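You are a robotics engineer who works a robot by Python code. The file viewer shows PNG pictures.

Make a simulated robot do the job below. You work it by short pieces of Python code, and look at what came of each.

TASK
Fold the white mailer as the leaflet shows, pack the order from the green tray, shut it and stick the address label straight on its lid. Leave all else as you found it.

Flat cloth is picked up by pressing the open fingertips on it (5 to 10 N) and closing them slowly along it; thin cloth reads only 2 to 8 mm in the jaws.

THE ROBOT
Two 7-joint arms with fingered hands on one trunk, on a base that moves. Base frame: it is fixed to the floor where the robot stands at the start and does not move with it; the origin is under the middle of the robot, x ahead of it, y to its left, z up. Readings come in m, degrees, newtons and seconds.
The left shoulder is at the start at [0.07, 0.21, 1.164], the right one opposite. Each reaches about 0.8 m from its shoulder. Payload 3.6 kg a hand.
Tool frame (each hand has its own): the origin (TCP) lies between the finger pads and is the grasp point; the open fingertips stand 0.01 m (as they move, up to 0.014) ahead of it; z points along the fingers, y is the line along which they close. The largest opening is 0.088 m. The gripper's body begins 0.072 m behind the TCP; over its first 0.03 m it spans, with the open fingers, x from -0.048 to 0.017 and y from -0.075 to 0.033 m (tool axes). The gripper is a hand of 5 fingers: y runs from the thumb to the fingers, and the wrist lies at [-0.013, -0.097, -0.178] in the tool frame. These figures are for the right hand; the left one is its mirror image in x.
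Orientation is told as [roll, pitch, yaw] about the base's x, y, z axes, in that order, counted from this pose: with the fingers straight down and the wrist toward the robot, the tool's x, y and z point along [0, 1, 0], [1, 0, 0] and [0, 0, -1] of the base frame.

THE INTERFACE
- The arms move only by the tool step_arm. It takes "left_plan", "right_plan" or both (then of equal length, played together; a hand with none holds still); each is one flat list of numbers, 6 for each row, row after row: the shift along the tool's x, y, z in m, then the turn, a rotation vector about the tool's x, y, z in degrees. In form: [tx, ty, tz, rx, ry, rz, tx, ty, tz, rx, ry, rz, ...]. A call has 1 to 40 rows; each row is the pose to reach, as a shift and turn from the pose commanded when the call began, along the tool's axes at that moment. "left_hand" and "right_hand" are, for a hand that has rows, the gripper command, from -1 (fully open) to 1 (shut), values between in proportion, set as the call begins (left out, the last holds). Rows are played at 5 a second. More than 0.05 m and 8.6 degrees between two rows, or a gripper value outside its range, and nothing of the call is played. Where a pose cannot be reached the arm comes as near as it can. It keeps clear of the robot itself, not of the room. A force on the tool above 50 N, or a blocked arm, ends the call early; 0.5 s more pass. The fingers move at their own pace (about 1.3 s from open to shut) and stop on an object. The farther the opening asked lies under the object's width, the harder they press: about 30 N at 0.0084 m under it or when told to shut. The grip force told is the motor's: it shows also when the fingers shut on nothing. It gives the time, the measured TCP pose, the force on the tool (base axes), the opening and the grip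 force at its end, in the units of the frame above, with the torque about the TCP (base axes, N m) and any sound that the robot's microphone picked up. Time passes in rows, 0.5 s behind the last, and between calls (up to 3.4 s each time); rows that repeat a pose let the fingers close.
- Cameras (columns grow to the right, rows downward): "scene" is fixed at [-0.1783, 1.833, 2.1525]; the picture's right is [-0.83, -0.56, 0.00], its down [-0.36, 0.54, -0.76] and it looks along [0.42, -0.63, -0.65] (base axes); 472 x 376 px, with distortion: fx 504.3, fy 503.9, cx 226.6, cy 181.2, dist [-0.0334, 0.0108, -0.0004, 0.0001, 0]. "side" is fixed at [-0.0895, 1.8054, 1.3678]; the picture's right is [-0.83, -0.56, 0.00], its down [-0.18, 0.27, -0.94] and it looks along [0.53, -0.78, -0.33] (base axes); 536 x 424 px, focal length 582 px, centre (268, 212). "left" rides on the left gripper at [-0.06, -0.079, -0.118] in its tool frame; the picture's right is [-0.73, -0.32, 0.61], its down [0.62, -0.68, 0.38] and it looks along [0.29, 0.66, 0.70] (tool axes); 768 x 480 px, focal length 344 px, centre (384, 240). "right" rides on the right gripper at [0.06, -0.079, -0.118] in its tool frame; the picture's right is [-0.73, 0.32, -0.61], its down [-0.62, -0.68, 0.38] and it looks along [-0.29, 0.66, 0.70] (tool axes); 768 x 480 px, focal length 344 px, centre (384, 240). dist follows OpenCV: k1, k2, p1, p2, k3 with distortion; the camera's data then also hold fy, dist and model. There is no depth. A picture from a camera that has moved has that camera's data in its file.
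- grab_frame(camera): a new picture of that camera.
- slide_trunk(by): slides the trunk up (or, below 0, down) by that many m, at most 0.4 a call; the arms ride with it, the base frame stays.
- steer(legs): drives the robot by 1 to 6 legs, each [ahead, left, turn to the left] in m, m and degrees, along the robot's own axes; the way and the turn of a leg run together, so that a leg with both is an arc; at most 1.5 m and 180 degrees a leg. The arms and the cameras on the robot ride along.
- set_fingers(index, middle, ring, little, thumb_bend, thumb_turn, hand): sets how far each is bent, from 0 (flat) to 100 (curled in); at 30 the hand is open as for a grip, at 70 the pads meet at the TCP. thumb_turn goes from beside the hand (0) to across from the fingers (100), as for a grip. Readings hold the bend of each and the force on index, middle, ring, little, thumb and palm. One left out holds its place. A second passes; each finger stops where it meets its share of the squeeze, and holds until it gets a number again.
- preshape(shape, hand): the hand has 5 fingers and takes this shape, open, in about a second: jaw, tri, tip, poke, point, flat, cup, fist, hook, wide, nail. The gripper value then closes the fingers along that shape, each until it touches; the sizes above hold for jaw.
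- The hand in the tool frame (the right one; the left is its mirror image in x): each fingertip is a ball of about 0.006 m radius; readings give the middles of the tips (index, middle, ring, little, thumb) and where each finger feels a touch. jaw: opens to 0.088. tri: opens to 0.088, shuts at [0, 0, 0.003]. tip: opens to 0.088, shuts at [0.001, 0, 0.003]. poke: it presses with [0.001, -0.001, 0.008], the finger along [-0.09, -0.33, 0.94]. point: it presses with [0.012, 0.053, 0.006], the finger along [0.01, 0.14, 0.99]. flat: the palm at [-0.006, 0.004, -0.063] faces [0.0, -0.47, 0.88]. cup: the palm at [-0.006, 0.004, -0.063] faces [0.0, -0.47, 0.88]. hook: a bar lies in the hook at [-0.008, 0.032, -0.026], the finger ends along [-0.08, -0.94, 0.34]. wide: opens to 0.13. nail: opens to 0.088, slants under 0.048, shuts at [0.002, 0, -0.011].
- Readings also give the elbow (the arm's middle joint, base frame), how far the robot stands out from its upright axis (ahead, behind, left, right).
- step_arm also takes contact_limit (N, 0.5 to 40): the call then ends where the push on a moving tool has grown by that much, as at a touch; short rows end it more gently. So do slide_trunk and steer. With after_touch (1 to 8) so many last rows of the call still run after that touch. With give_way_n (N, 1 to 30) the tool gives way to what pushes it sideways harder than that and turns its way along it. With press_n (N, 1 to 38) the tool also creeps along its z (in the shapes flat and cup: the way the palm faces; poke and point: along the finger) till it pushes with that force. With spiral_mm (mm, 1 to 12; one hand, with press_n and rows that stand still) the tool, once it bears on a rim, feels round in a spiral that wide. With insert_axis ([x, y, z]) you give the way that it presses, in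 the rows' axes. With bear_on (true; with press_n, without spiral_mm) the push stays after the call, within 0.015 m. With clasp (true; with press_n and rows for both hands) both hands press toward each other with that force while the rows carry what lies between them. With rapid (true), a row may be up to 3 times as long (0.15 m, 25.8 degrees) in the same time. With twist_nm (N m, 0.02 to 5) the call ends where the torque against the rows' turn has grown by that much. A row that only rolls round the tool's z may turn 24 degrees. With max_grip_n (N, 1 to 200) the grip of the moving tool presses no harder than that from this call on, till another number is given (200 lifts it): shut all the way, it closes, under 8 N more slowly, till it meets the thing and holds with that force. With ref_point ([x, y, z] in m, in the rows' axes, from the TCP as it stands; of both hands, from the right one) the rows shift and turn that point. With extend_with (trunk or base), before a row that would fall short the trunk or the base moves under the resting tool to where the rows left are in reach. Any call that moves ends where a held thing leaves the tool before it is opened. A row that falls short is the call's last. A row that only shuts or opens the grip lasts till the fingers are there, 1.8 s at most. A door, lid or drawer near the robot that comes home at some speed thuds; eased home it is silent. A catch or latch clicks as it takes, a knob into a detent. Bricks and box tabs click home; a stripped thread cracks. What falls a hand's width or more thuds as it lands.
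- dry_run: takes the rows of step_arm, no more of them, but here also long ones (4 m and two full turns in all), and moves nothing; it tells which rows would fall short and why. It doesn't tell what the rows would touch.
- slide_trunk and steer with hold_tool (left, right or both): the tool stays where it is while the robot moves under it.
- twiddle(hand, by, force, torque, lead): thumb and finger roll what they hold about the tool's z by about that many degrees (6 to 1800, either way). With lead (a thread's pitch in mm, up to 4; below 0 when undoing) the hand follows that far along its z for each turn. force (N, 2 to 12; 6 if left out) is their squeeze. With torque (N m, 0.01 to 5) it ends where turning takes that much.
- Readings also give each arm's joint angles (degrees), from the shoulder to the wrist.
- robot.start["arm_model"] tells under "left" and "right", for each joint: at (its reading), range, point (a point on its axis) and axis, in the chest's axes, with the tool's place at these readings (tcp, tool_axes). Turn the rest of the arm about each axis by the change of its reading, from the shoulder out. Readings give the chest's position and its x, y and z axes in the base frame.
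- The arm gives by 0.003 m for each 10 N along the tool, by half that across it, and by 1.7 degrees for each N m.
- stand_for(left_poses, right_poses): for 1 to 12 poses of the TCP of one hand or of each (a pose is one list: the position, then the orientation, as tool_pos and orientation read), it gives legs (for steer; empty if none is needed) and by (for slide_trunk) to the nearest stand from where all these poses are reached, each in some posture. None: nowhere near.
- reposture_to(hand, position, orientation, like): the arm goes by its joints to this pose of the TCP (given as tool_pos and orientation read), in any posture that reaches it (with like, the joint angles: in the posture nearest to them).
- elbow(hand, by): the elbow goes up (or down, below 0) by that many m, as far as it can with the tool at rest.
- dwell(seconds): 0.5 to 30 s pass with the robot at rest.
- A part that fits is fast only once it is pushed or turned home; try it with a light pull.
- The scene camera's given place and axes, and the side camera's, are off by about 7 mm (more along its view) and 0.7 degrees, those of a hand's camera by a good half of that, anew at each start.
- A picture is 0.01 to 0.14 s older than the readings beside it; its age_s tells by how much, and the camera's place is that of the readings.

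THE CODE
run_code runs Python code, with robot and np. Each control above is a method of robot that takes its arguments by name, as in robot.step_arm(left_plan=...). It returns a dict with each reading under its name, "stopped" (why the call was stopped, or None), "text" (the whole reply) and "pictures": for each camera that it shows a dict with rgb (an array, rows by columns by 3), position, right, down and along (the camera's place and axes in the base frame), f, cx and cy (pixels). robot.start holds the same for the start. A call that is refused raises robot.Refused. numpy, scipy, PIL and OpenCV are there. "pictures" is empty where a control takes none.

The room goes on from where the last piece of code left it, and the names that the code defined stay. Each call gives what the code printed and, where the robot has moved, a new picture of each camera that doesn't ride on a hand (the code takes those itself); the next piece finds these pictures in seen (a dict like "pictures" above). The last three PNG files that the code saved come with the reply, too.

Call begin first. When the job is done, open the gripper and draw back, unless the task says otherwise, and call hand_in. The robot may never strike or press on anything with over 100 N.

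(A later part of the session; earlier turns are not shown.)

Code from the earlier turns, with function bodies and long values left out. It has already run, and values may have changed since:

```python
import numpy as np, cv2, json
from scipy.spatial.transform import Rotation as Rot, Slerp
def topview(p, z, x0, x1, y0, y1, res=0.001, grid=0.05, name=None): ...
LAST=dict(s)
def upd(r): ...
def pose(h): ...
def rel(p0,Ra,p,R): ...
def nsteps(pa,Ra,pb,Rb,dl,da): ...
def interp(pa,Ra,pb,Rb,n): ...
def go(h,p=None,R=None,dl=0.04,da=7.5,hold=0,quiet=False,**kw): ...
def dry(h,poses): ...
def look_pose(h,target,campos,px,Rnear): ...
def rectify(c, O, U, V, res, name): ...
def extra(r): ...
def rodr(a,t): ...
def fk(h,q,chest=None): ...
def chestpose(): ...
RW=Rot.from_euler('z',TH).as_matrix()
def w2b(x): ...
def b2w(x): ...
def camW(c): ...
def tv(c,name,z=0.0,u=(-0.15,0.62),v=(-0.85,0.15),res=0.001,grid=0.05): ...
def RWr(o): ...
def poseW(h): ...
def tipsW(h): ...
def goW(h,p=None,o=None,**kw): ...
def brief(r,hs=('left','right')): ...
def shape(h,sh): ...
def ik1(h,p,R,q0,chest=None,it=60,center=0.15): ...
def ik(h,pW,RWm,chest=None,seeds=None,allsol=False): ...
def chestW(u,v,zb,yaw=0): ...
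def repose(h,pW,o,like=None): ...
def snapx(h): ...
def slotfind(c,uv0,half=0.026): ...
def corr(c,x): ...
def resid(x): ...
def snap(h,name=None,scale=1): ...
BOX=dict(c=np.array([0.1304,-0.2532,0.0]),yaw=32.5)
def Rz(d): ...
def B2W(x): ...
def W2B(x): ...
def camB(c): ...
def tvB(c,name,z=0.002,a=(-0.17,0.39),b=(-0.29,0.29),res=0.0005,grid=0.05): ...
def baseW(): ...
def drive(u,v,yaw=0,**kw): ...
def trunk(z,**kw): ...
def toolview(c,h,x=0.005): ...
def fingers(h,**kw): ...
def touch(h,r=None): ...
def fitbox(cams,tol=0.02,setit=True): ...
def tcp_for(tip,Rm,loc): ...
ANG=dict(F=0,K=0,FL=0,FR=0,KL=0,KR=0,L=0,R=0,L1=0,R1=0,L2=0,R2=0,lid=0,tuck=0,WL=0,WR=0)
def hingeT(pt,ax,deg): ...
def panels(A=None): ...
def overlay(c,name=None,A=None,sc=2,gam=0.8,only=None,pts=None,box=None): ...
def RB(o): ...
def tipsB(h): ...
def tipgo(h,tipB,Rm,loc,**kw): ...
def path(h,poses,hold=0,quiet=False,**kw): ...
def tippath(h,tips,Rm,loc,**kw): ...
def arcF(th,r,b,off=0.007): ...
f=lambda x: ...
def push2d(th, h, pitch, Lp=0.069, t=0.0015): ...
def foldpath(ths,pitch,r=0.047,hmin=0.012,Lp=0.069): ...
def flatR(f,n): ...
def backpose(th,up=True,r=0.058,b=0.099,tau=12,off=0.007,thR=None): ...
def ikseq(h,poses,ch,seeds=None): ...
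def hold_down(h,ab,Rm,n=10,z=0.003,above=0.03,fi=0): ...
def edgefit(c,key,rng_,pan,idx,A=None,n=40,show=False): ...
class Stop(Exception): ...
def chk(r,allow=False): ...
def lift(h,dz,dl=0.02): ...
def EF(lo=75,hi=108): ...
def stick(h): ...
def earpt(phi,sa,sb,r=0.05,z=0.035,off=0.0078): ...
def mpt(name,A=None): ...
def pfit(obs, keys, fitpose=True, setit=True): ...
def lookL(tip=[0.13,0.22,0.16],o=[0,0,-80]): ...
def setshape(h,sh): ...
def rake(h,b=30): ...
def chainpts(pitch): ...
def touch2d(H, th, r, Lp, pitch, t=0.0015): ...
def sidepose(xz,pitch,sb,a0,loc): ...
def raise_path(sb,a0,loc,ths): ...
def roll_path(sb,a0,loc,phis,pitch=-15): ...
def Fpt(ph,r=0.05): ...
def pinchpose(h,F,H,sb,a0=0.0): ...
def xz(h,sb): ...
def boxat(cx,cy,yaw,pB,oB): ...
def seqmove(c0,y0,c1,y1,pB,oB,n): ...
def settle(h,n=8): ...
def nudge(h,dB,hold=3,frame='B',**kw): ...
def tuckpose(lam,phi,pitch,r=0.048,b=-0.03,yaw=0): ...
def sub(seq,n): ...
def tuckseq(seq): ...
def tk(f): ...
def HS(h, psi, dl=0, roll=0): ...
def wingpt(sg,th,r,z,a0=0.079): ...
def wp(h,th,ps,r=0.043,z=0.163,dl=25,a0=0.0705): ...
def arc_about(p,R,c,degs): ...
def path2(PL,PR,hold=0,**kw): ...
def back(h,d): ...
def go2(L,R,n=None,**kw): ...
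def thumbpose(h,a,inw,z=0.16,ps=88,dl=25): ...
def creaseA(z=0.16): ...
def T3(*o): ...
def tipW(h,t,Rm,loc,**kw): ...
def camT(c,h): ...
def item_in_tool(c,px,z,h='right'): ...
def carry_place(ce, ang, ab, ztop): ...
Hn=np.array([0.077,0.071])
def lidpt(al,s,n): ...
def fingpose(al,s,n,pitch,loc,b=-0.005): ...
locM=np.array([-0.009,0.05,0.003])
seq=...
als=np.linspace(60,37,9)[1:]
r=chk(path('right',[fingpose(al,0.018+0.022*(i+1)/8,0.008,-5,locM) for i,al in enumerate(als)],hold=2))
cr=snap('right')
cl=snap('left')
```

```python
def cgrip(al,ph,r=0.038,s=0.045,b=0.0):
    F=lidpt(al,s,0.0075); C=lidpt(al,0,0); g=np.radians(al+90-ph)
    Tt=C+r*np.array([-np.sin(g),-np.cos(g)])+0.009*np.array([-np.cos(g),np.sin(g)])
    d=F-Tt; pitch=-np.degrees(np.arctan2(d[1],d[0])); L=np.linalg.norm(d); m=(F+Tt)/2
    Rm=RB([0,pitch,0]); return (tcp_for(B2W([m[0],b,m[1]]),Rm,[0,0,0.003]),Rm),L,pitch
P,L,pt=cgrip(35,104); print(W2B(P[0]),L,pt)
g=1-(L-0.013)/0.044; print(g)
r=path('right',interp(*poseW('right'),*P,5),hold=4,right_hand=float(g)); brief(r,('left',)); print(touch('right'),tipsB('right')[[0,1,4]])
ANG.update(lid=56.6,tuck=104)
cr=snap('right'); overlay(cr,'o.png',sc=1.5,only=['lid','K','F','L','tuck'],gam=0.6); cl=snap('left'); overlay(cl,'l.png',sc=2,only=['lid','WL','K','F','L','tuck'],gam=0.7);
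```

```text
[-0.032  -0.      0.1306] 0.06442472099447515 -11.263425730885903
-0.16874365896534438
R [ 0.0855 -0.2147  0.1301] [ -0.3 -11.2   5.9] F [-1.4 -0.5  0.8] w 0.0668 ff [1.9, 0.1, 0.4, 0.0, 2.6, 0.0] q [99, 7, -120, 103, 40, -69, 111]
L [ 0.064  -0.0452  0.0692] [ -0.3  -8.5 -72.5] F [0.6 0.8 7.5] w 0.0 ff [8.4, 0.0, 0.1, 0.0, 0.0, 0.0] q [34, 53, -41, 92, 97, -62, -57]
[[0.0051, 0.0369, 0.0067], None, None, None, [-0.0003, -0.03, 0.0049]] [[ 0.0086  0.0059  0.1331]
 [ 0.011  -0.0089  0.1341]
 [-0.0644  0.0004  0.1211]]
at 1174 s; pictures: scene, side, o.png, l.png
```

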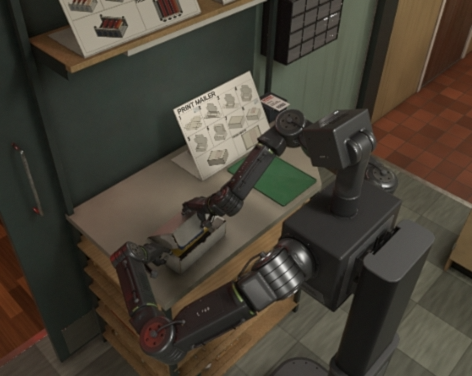

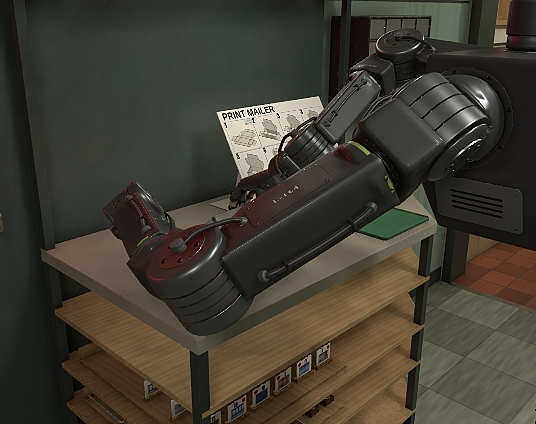

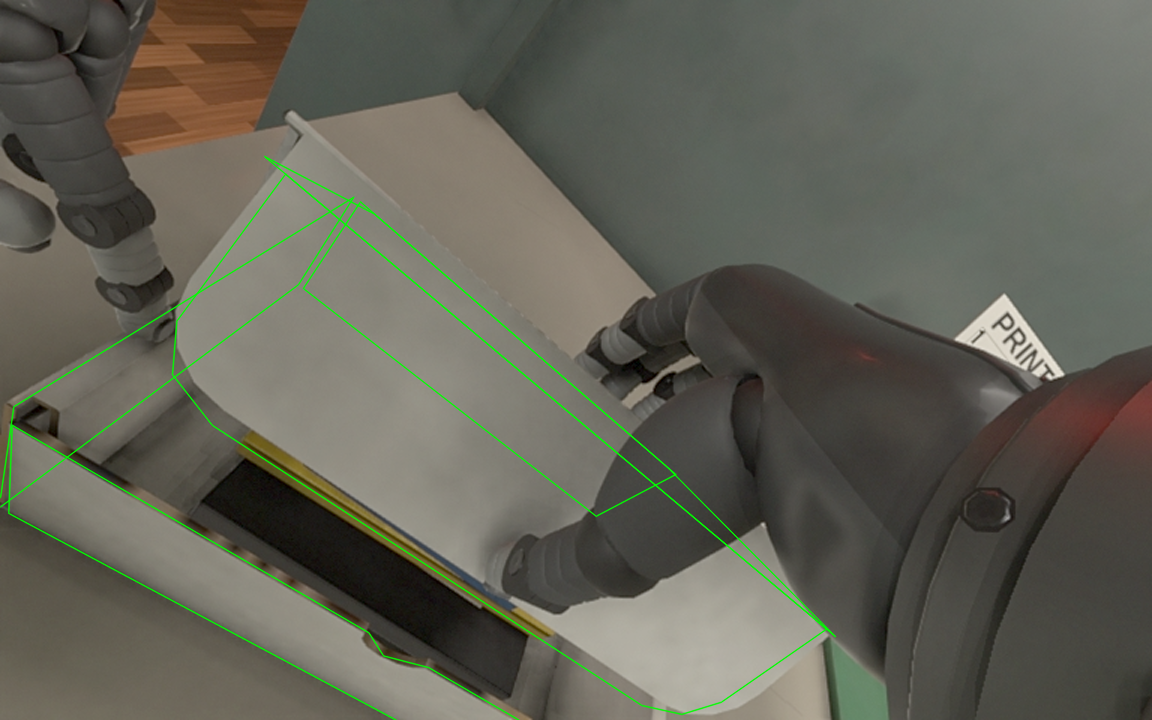

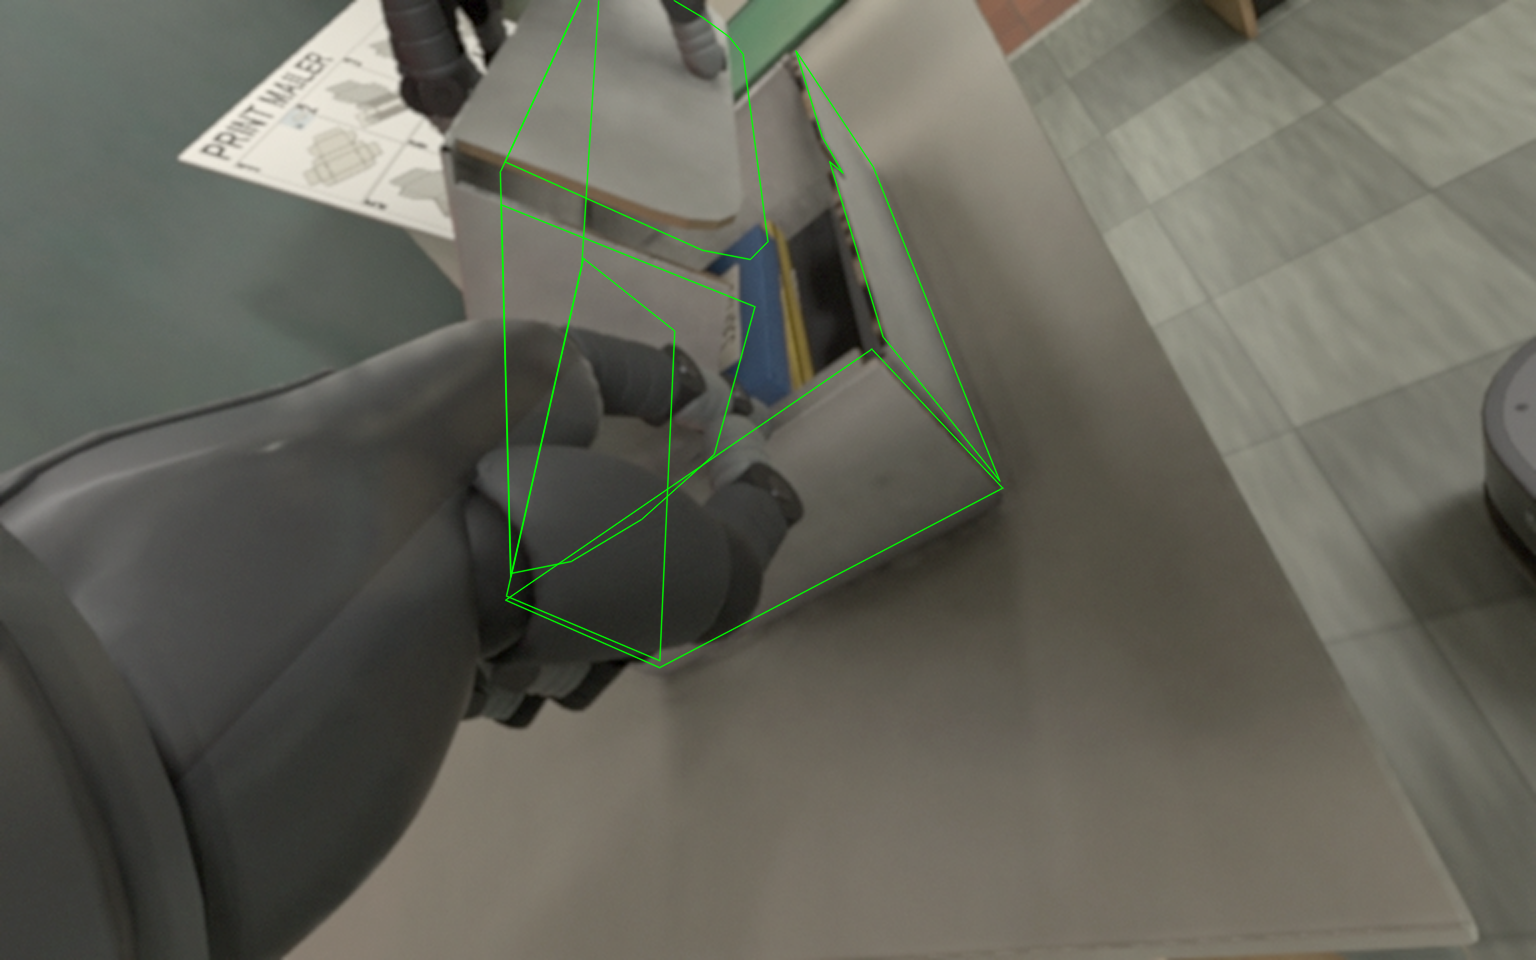

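```python
r=upd(robot.dwell(seconds=1.0)); brief(r,('right',)); print(touch('right'),tipsB('right')[[0,1,4]])
def hinge_arc(h,degs):
    p,R=poseW(h); c=B2W([Hn[0],0,Hn[1]]); ax=Rz(BOX['yaw'])@np.array([0,-1.,0])
    return [(c+Rot.from_rotvec(ax*np.radians(d)).apply(p-c),Rot.from_rotvec(ax*np.radians(d)).as_matrix()@R) for d in degs]
print([np.round(W2B(p),3) for p,R in hinge_arc('right',[0,8])])
r=path('right',hinge_arc('right',np.arange(1,8.1,1)),hold=2); brief(r,('left',)); print(touch('right'),tipsB('right')[[0,1,4]])
ANG.update(lid=61,tuck=103)
cr=snap('right'); overlay(cr,'o.png',sc=1.5,only=['lid','K','F','L','tuck'],gam=0.6); cl=snap('left'); overlay(cl,'l.png',sc=2,only=['lid','WL','K','F','L','tuck'],gam=0.7);
```

```text
R [ 0.0856 -0.2147  0.1303] [ -0.2 -11.3   6. ] F [-0.4  0.3  1.4] w 0.0668 ff [2.0, 0.2, 0.7, 0.1, 2.6, 0.0] q [99, 7, -120, 103, 40, -69, 111]
[[0.0054, 0.0363, 0.0062], None, [-0.0235, 0.033, 0.0033], None, [0.0002, -0.0296, 0.0065]] [[ 0.0086  0.006   0.1334]
 [ 0.0097 -0.0077  0.1344]
 [-0.0642  0.0004  0.1212]]
[array([-0.031,  0.001,  0.13 ]), array([-0.038,  0.001,  0.115])]
R [ 0.0792 -0.2147  0.1151] [  0.  -19.5   6. ] F [0.2 0.2 1.6] w 0.0629 ff [2.1, 0.4, 0.9, 0.1, 2.6, 0.0] q [95, 6, -123, 106, 27, -75, 120]
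L [ 0.0638 -0.0453  0.069 ] [ -0.3  -8.4 -72.6] F [0.1 0.6 8.3] w 0.0805 ff [8.5, 0.0, 0.1, 0.0, 0.0, 0.0] q [34, 53, -41, 91, 97, -62, -58]
[[0.0046, 0.0346, 0.0066], [-0.0086, 0.0358, 0.0069], [-0.0239, 0.0321, 0.003], None, [-0.0005, -0.0277, 0.0058]] [[-0.      0.0071  0.1255]
 [ 0.0014 -0.0075  0.1254]
 [-0.066   0.0012  0.1022]]
at 1177 s; pictures: scene, side, o.png, l.png
```

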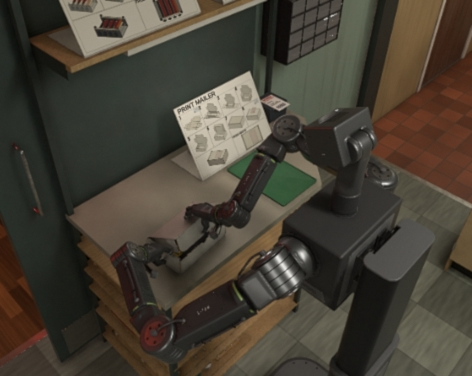

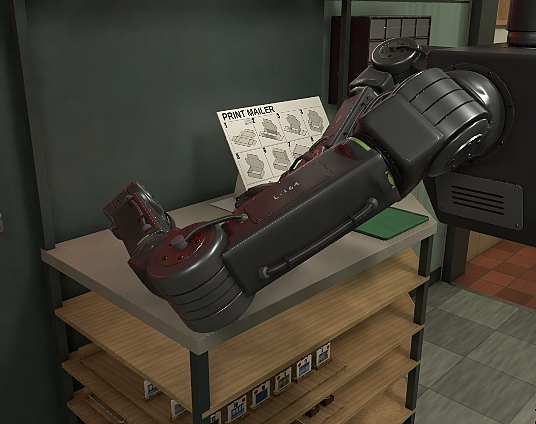

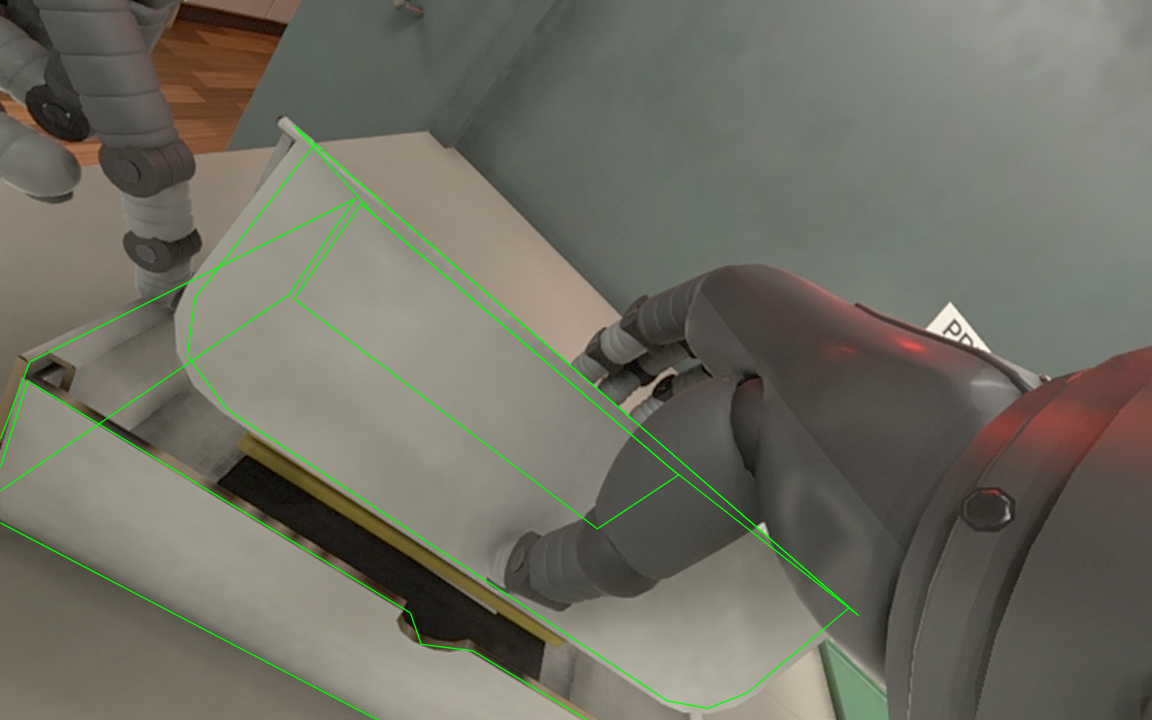

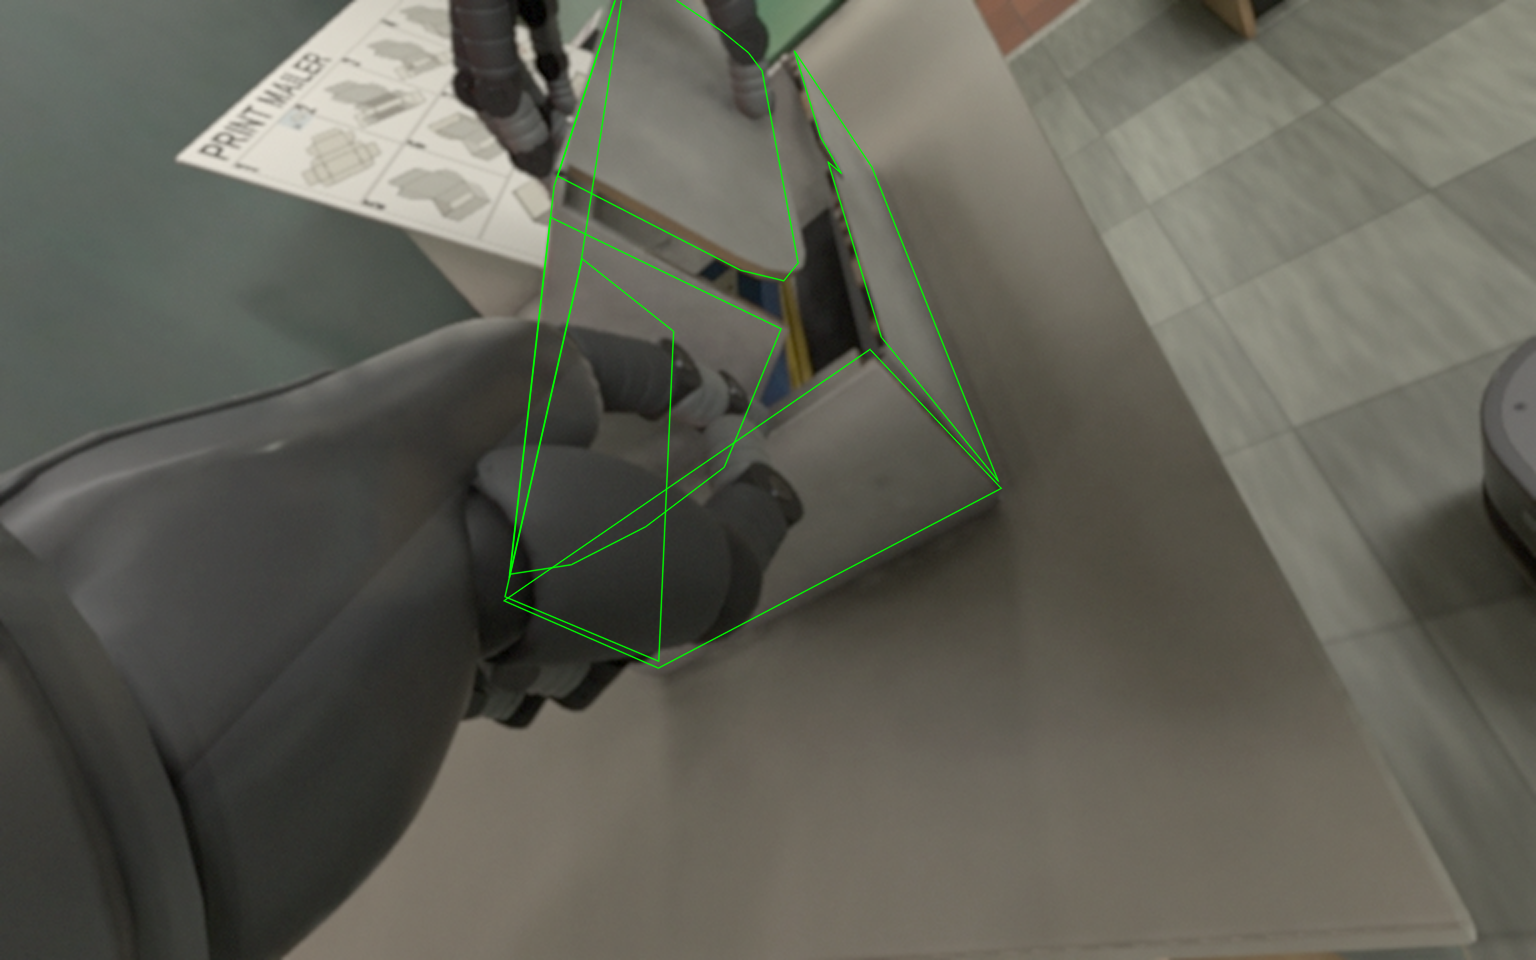

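```python
r=nudge('right',[-0.004,0,-0.016],dl=0.002,hold=2,contact_limit=6); brief(r,('left',)); print(touch('right'),tipsB('right')[[0,1,4]])
ANG.update(lid=70.5,tuck=103)
cr=snap('right'); overlay(cr,'o.png',sc=1.5,only=['lid','K','F','L','tuck'],gam=0.6); cl=snap('left'); overlay(cl,'l.png',sc=2,only=['lid','WL','K','F','L','tuck'],gam=0.7);
```

```text
R [ 0.0755 -0.2156  0.0999] [  0.  -19.6   5.9] F [-2.3 -1.5  3. ] w 0.054 ff [3.3, 0.9, 0.3, 0.0, 3.4, 0.1] q [93, 5, -124, 105, 25, -76, 121]
L [ 0.0638 -0.0452  0.069 ] [ -0.3  -8.4 -72.5] F [ 0.6 -0.8  7.9] w 0.0805 ff [7.8, 0.0, 0.1, 0.0, 0.0, 0.0] q [34, 53, -41, 91, 97, -62, -58]
[[0.0056, 0.033, 0.006], [-0.0094, 0.0339, 0.007], [-0.0233, 0.0304, 0.0039], None, [0.0011, -0.0259, 0.004]] [[-0.0074  0.0057  0.1092]
 [-0.005  -0.008   0.1101]
 [-0.0685  0.0019  0.0876]]
at 1180 s; pictures: scene, side, o.png, l.png
```

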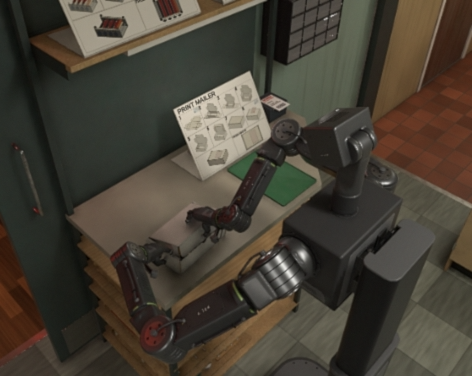

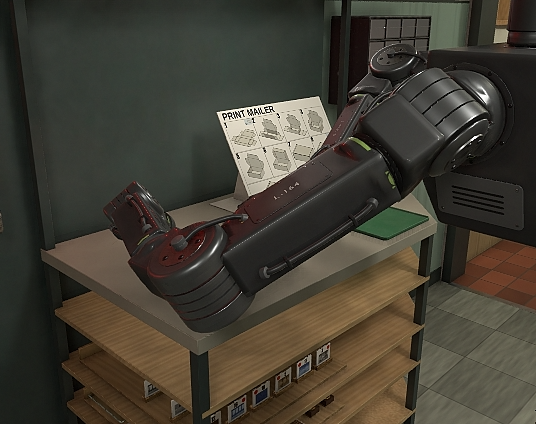

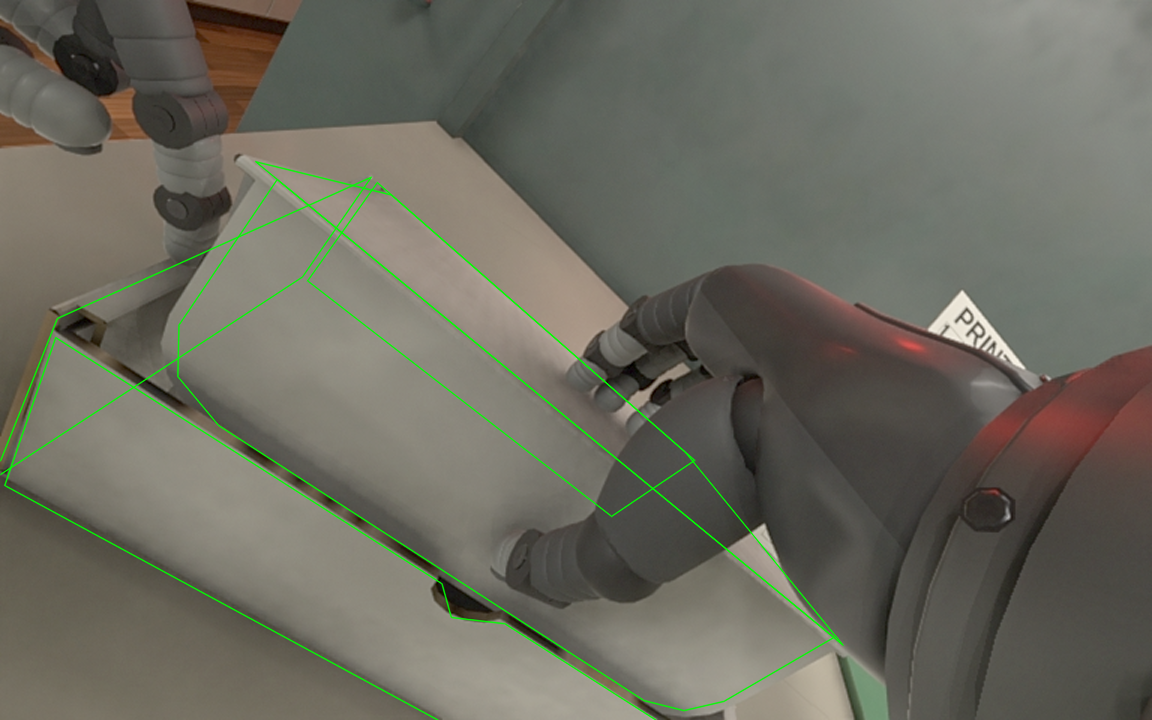

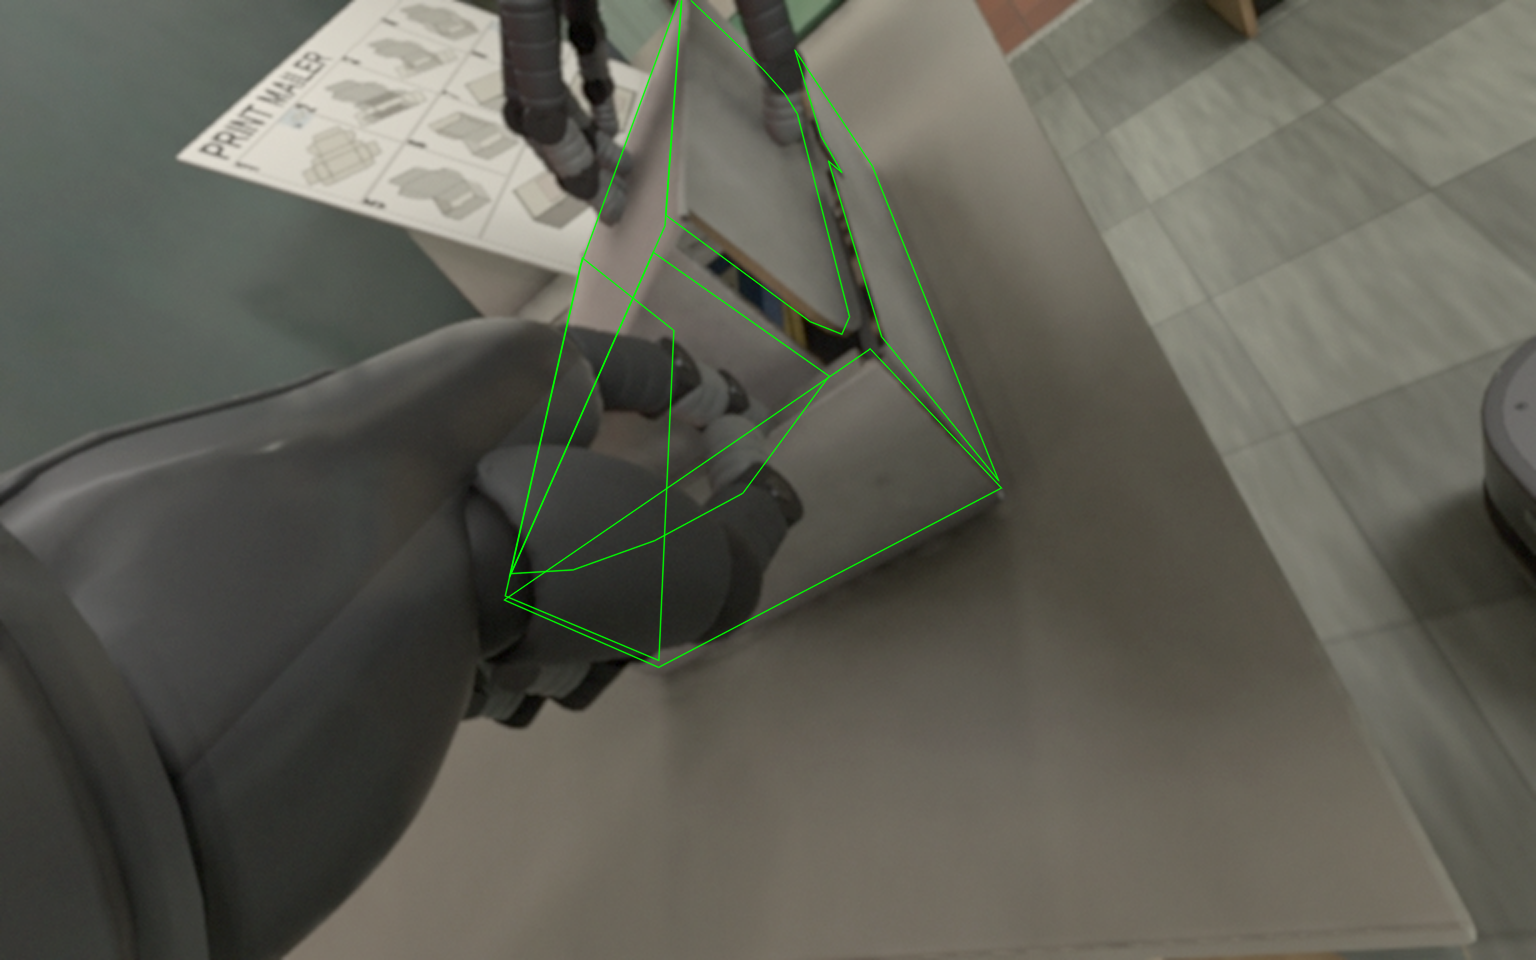

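```python
r=fingers('right',thumb_bend=20); T=settle('right'); brief(LAST); print(touch('right'),tipsB('right')[[0,1,4]])
cr=snap('right'); overlay(cr,'o.png',sc=1.5,only=['lid','K','F','L','tuck'],gam=0.6); cl=snap('left'); overlay(cl,'l.png',sc=2,only=['lid','WL','K','F','L','tuck'],gam=0.7);
```

```text
right [43.0, 42.0, 46.0, 46.0, 12.0, 100.0] [[0.0053, 0.0362, 0.0029], [-0.0091, 0.0374, 0.0025], [-0.0232, 0.0328, 0.0007], [-0.035, 0.0339, -0.0096], [-0.0038, -0.0567, -0.0026]] [0.6, 0.2, 0.1, 0.1, 0.0, 0.0] []
right [43.0, 42.0, 46.0, 46.0, 24.0, 100.0] [[0.0053, 0.0362, 0.0029], [-0.0091, 0.0374, 0.0025], [-0.0232, 0.0328, 0.0007], [-0.035, 0.0339, -0.0096], [-0.0048, -0.0574, -0.0011]]
L [ 0.0638 -0.0453  0.0689] [ -0.3  -8.5 -72.6] F [ 0.3 -0.1  8.5] w 0.0808 ff [8.3, 0.1, 0.1, 0.0, 0.0, 0.0] q [34, 53, -41, 91, 97, -62, -58]
R [ 0.0754 -0.217   0.0985] [ -0.  -19.4   6. ] F [0.4 0.8 1. ] w 0.079 ff [0.6, 0.2, 0.0, 0.0, 0.0, 0.0] q [93, 5, -124, 104, 25, -75, 121]
[[0.0034, 0.033, 0.0069], None, None, None, None] [[-0.0062  0.0051  0.1078]
 [-0.0051 -0.0093  0.1086]
 [-0.0958 -0.0056  0.0805]]
at 1182 s; pictures: scene, side, o.png, l.png
```

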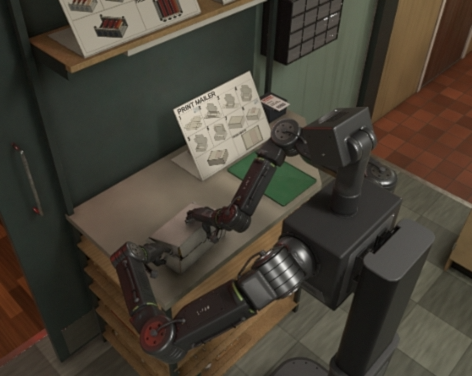

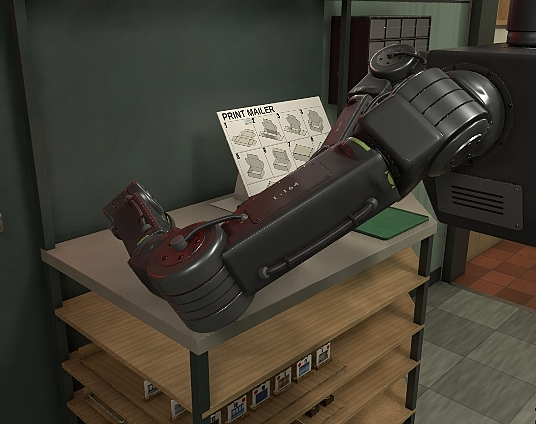

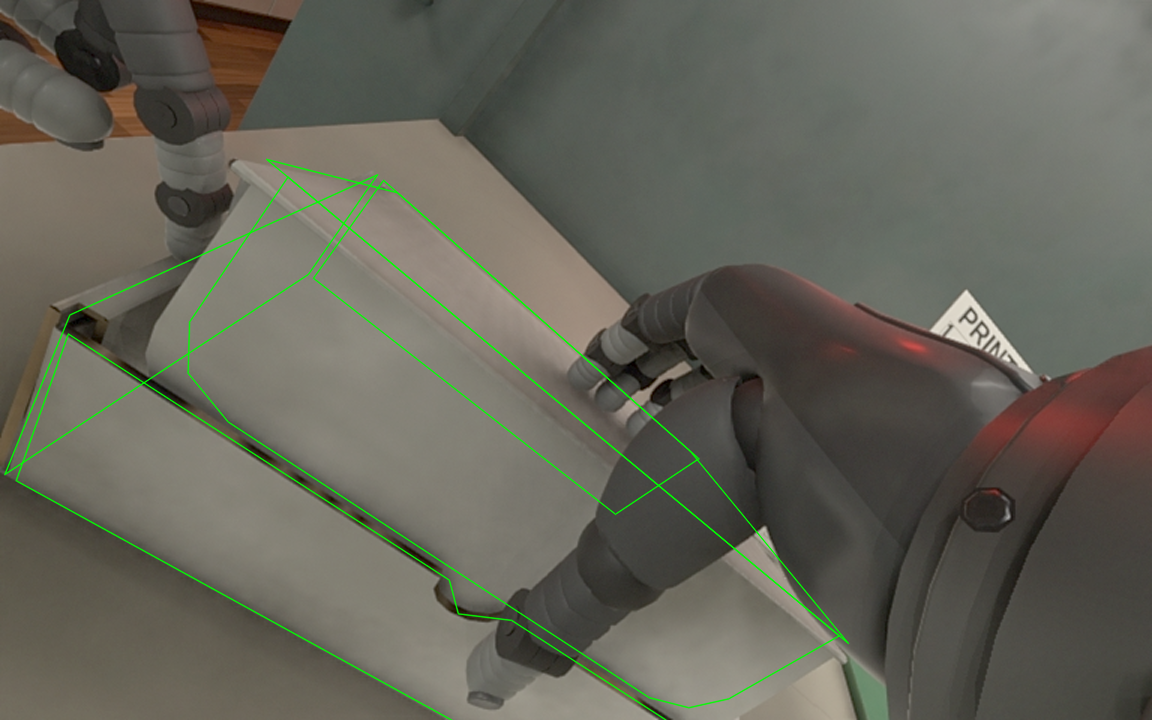

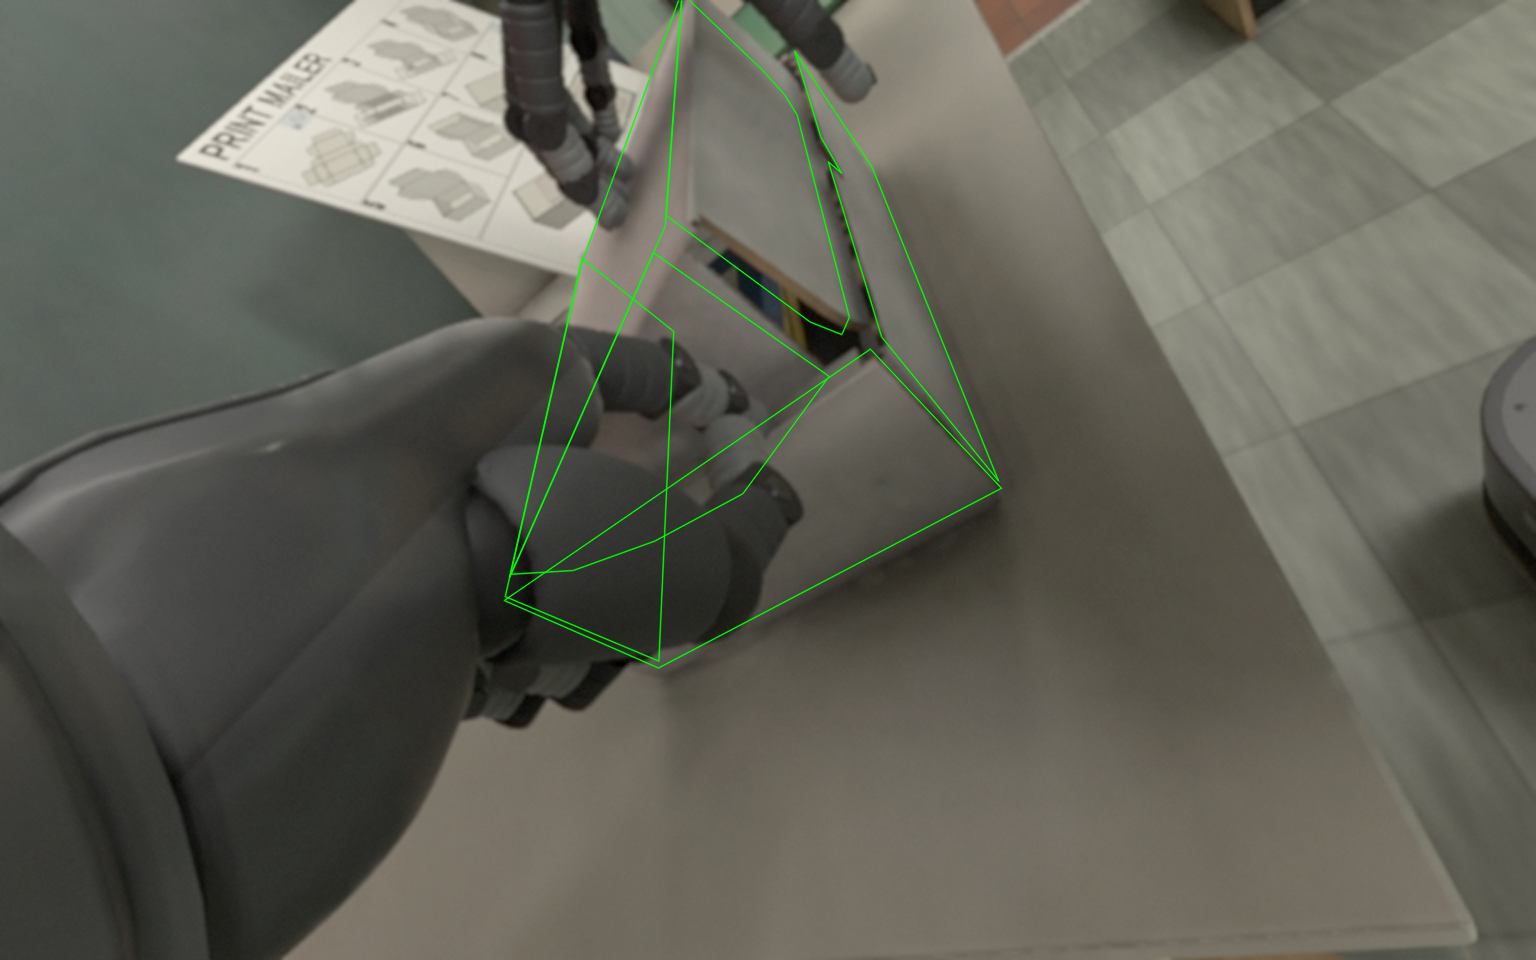

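```python
locI=np.array(LAST['right_fingertips'][1])
seq=[fingpose(al,s,0.0075,pt,locI,b=-0.009) for al,s,pt in [(17,0.05,-17),(16,0.042,-14),(15,0.035,-11),(13,0.03,-9),(11,0.028,-8),(9,0.028,-8),(7,0.028,-8),(5,0.028,-8)]]
r=path('right',seq,hold=2); brief(r,('left',)); print(touch('right'),tipsB('right')[[0,1,4]]); print([l for l in r['text'].split('\n') if 'sound' in l or 'click' in l])
r=nudge('right',[0,0,-0.018],dl=0.0015,hold=0,contact_limit=6); brief(r,('left',)); print(touch('right'),tipsB('right')[[0,1,4]]); print([l for l in r['text'].split('\n') if 'sound' in l or 'click' in l])
ANG.update(lid=91.6,tuck=88)
cr=snap('right'); overlay(cr,'o.png',sc=1.5,only=['lid','K','F','L'],gam=0.6); cl=snap('left'); overlay(cl,'l.png',sc=2,only=['lid','K','F','L'],gam=0.7);
```

```text
R [ 0.0418 -0.219   0.0852] [-0.3 -7.9  5.6] F [0.8 0.1 3. ] w 0.0777 ff [0.1, 1.8, 0.1, 0.0, 0.0, 0.0] q [92, 6, -122, 106, 35, -73, 116]
L [ 0.0637 -0.0451  0.0689] [ -0.5  -8.7 -72.5] F [-0.2 -1.3  8.4] w 0.0808 ff [8.1, 0.1, 0.0, 0.0, 0.0, 0.0] q [34, 52, -41, 90, 97, -62, -59]
[None, [-0.0073, 0.0392, 0.0098], None, None, None] [[-0.0388  0.0061  0.0873]
 [-0.0361 -0.0083  0.0883]
 [-0.132  -0.0039  0.0784]]
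[]
R [ 0.0409 -0.2164  0.072 ] [-0.5 -8.5  5.6] F [-0.4  0.2  1.8] w 0.0777 ff [0.1, 1.7, 0.1, 0.0, 0.1, 0.1] q [90, 6, -122, 105, 33, -73, 116]
  >> stopped in row 12 (right hand): the force on the tool changed by as much as was asked; the commanded pose now lies on the row's line, as far along as the tool got
L [ 0.0641 -0.045   0.069 ] [ -0.5  -8.7 -72.4] F [ 0.2 -0.5  8. ] w 0.0 ff [8.9, 0.0, 0.1, 0.0, 0.1, 0.0] q [34, 52, -41, 90, 97, -62, -59]
  >> stopped in row 12 (right hand): the force on the tool changed by as much as was asked; the commanded pose now lies on the row's line, as far along as the tool got
[None, [-0.007, 0.0379, 0.0103], None, None, None] [[-0.0394  0.0088  0.0744]
 [-0.0373 -0.0049  0.0746]
 [-0.1326 -0.0013  0.0646]]
[]
at 1188 s; pictures: scene, side, o.png, l.png
```

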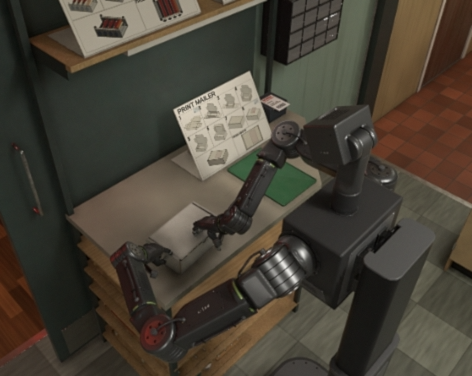

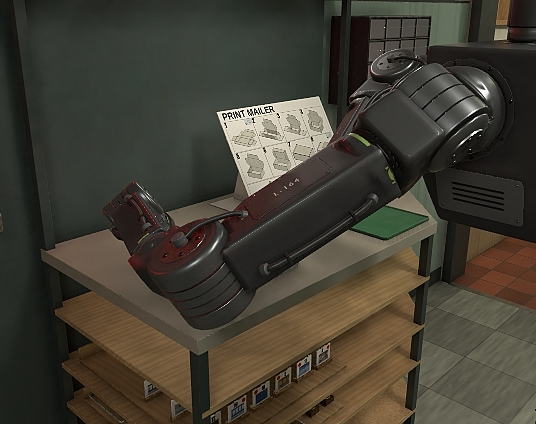

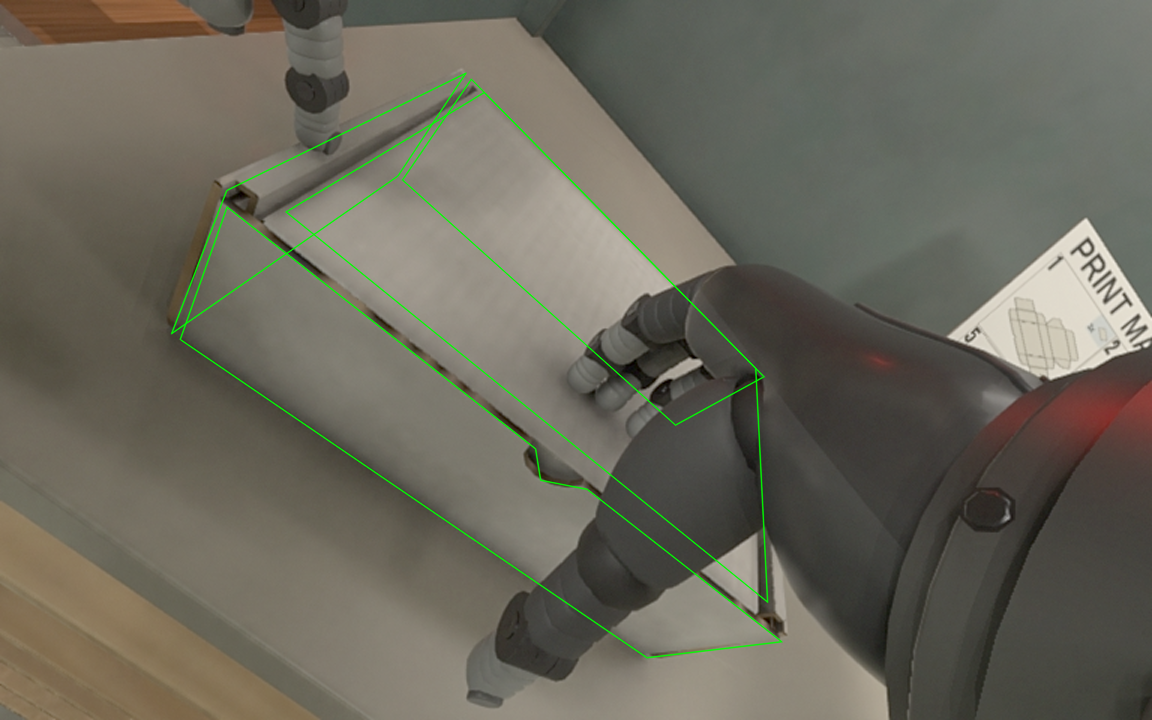

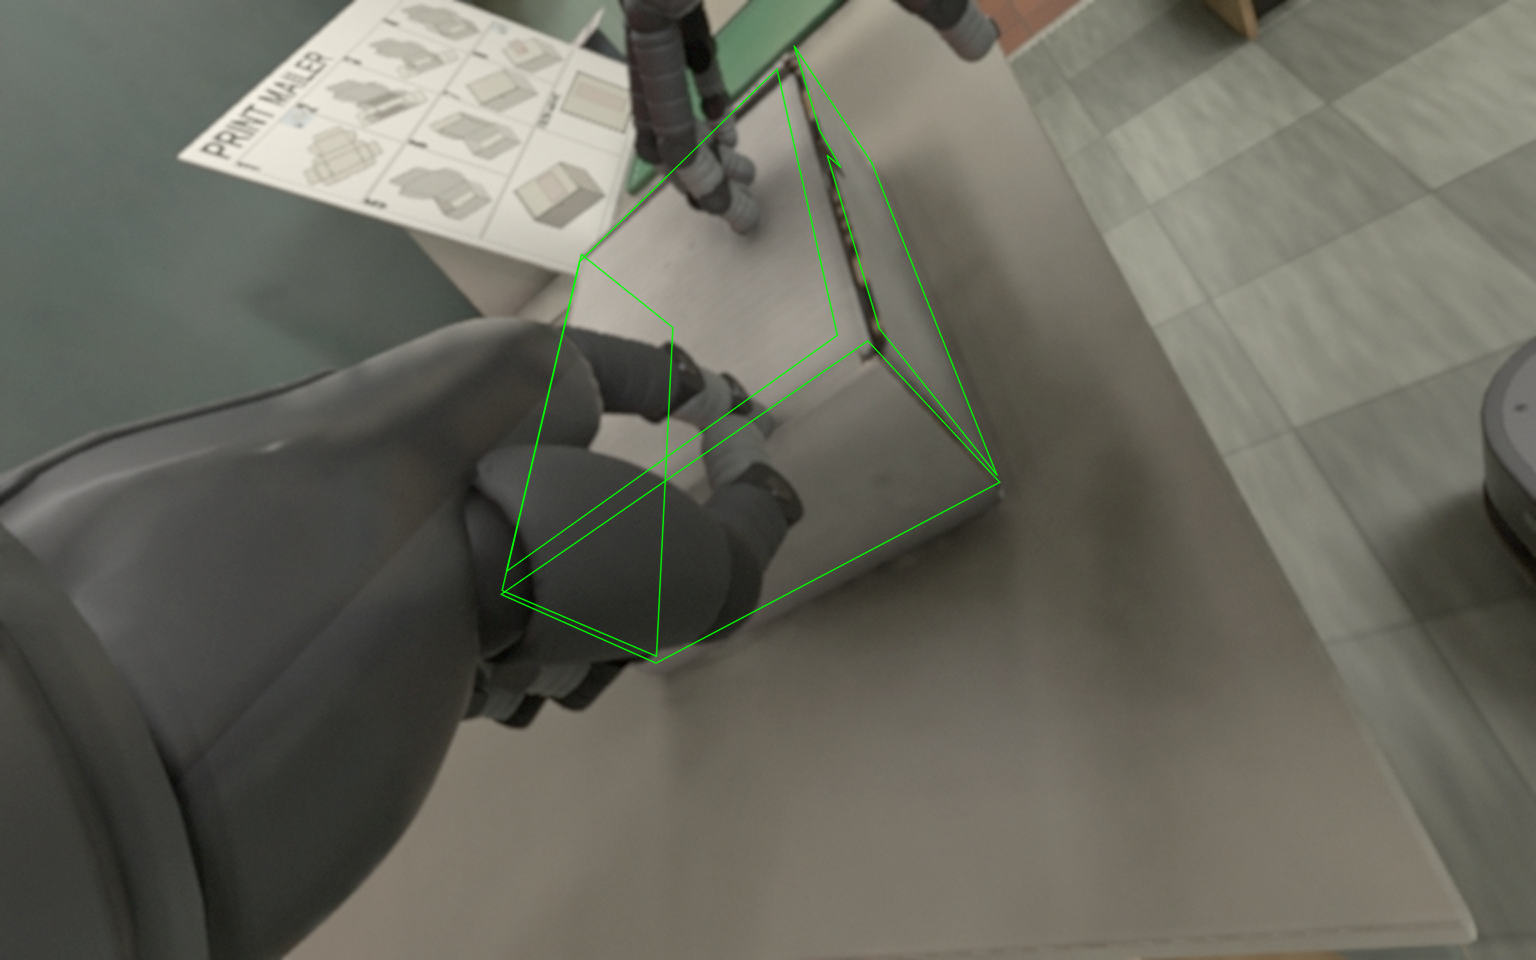

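```python
r=goW('right',hold=6,press_n=6,insert_axis=[float(x) for x in poseW('right')[1].T@np.array([0,0,-1.])]); print(tipsB('right')[1]); print(r['text'][-500:])
for k in range(4):
    r=nudge('right',[0,0,0.003],hold=2,quiet=True); print(np.round(tipsB('right')[1],4),r['right_finger forces'],extra(r))
r=nudge('right',[0,0,0.025],hold=2,dl=0.01); r=upd(robot.dwell(seconds=3))
cr=snap('right'); overlay(cr,'o.png',sc=2,only=['lid','K','F','L'],gam=0.6); cl=snap('left','l.png',2)
```

```text
R [ 0.0399 -0.2181  0.071 ] [-0.  -8.6  5.4] F [-0.2 -2.   5.4] w 0.0777 ff [0.7, 5.0, 0.0, 0.0, 0.0, 0.1] q [90, 6, -122, 105, 33, -73, 117]
[-0.0391 -0.0071  0.0743]
_touch: [[0.008, 0.0389, 0.009], [-0.0079, 0.0384, 0.0085], -, -, -]
right_joint angles: [89.9, 5.9, -122.2, 104.7, 32.7, -72.8, 116.8]
right_elbow: [0.3498, 0.6853, 1.2377]
right joints allow a turn about the tool's z of: [80.0, -180.0]
trunk travel left (down, up): [-0.789, 0.151]
robot x, y, heading: [0.0131, 0.9649, -9.8]
stands out: [0.555, 0.267, 0.518, 0.284]
chest position: [0.0147, 0.9683, 1.2529]
chest axes: [[0.9849, -0.1733, -0.0013], [0.1733, 0.9849, -0.0006], [0.0014, 0.0004, 1.0]]
[-0.0389 -0.007   0.0757] [0.0, 0.9, 0.0, 0.1, 0.1, 0.0] []
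[-0.0392 -0.0084  0.0768] [0.0, 0.0, 0.1, 0.0, 0.0, 0.0] []
[-0.0408 -0.0079  0.0806] [0.0, 0.0, 0.0, 0.0, 0.1, 0.1] []
[-0.0387 -0.0091  0.0834] [0.0, 0.0, 0.1, 0.0, 0.0, 0.1] []
R [ 0.041  -0.2185  0.1073] [-0.1 -8.2  5.5] F [ 0.7 -0.7  0.2] w 0.0777 ff [0.0, 0.1, 0.0, 0.0, 0.1, 0.0] q [94, 8, -120, 108, 37, -74, 115]
at 1197 s; pictures: scene, side, o.png, l.png
```

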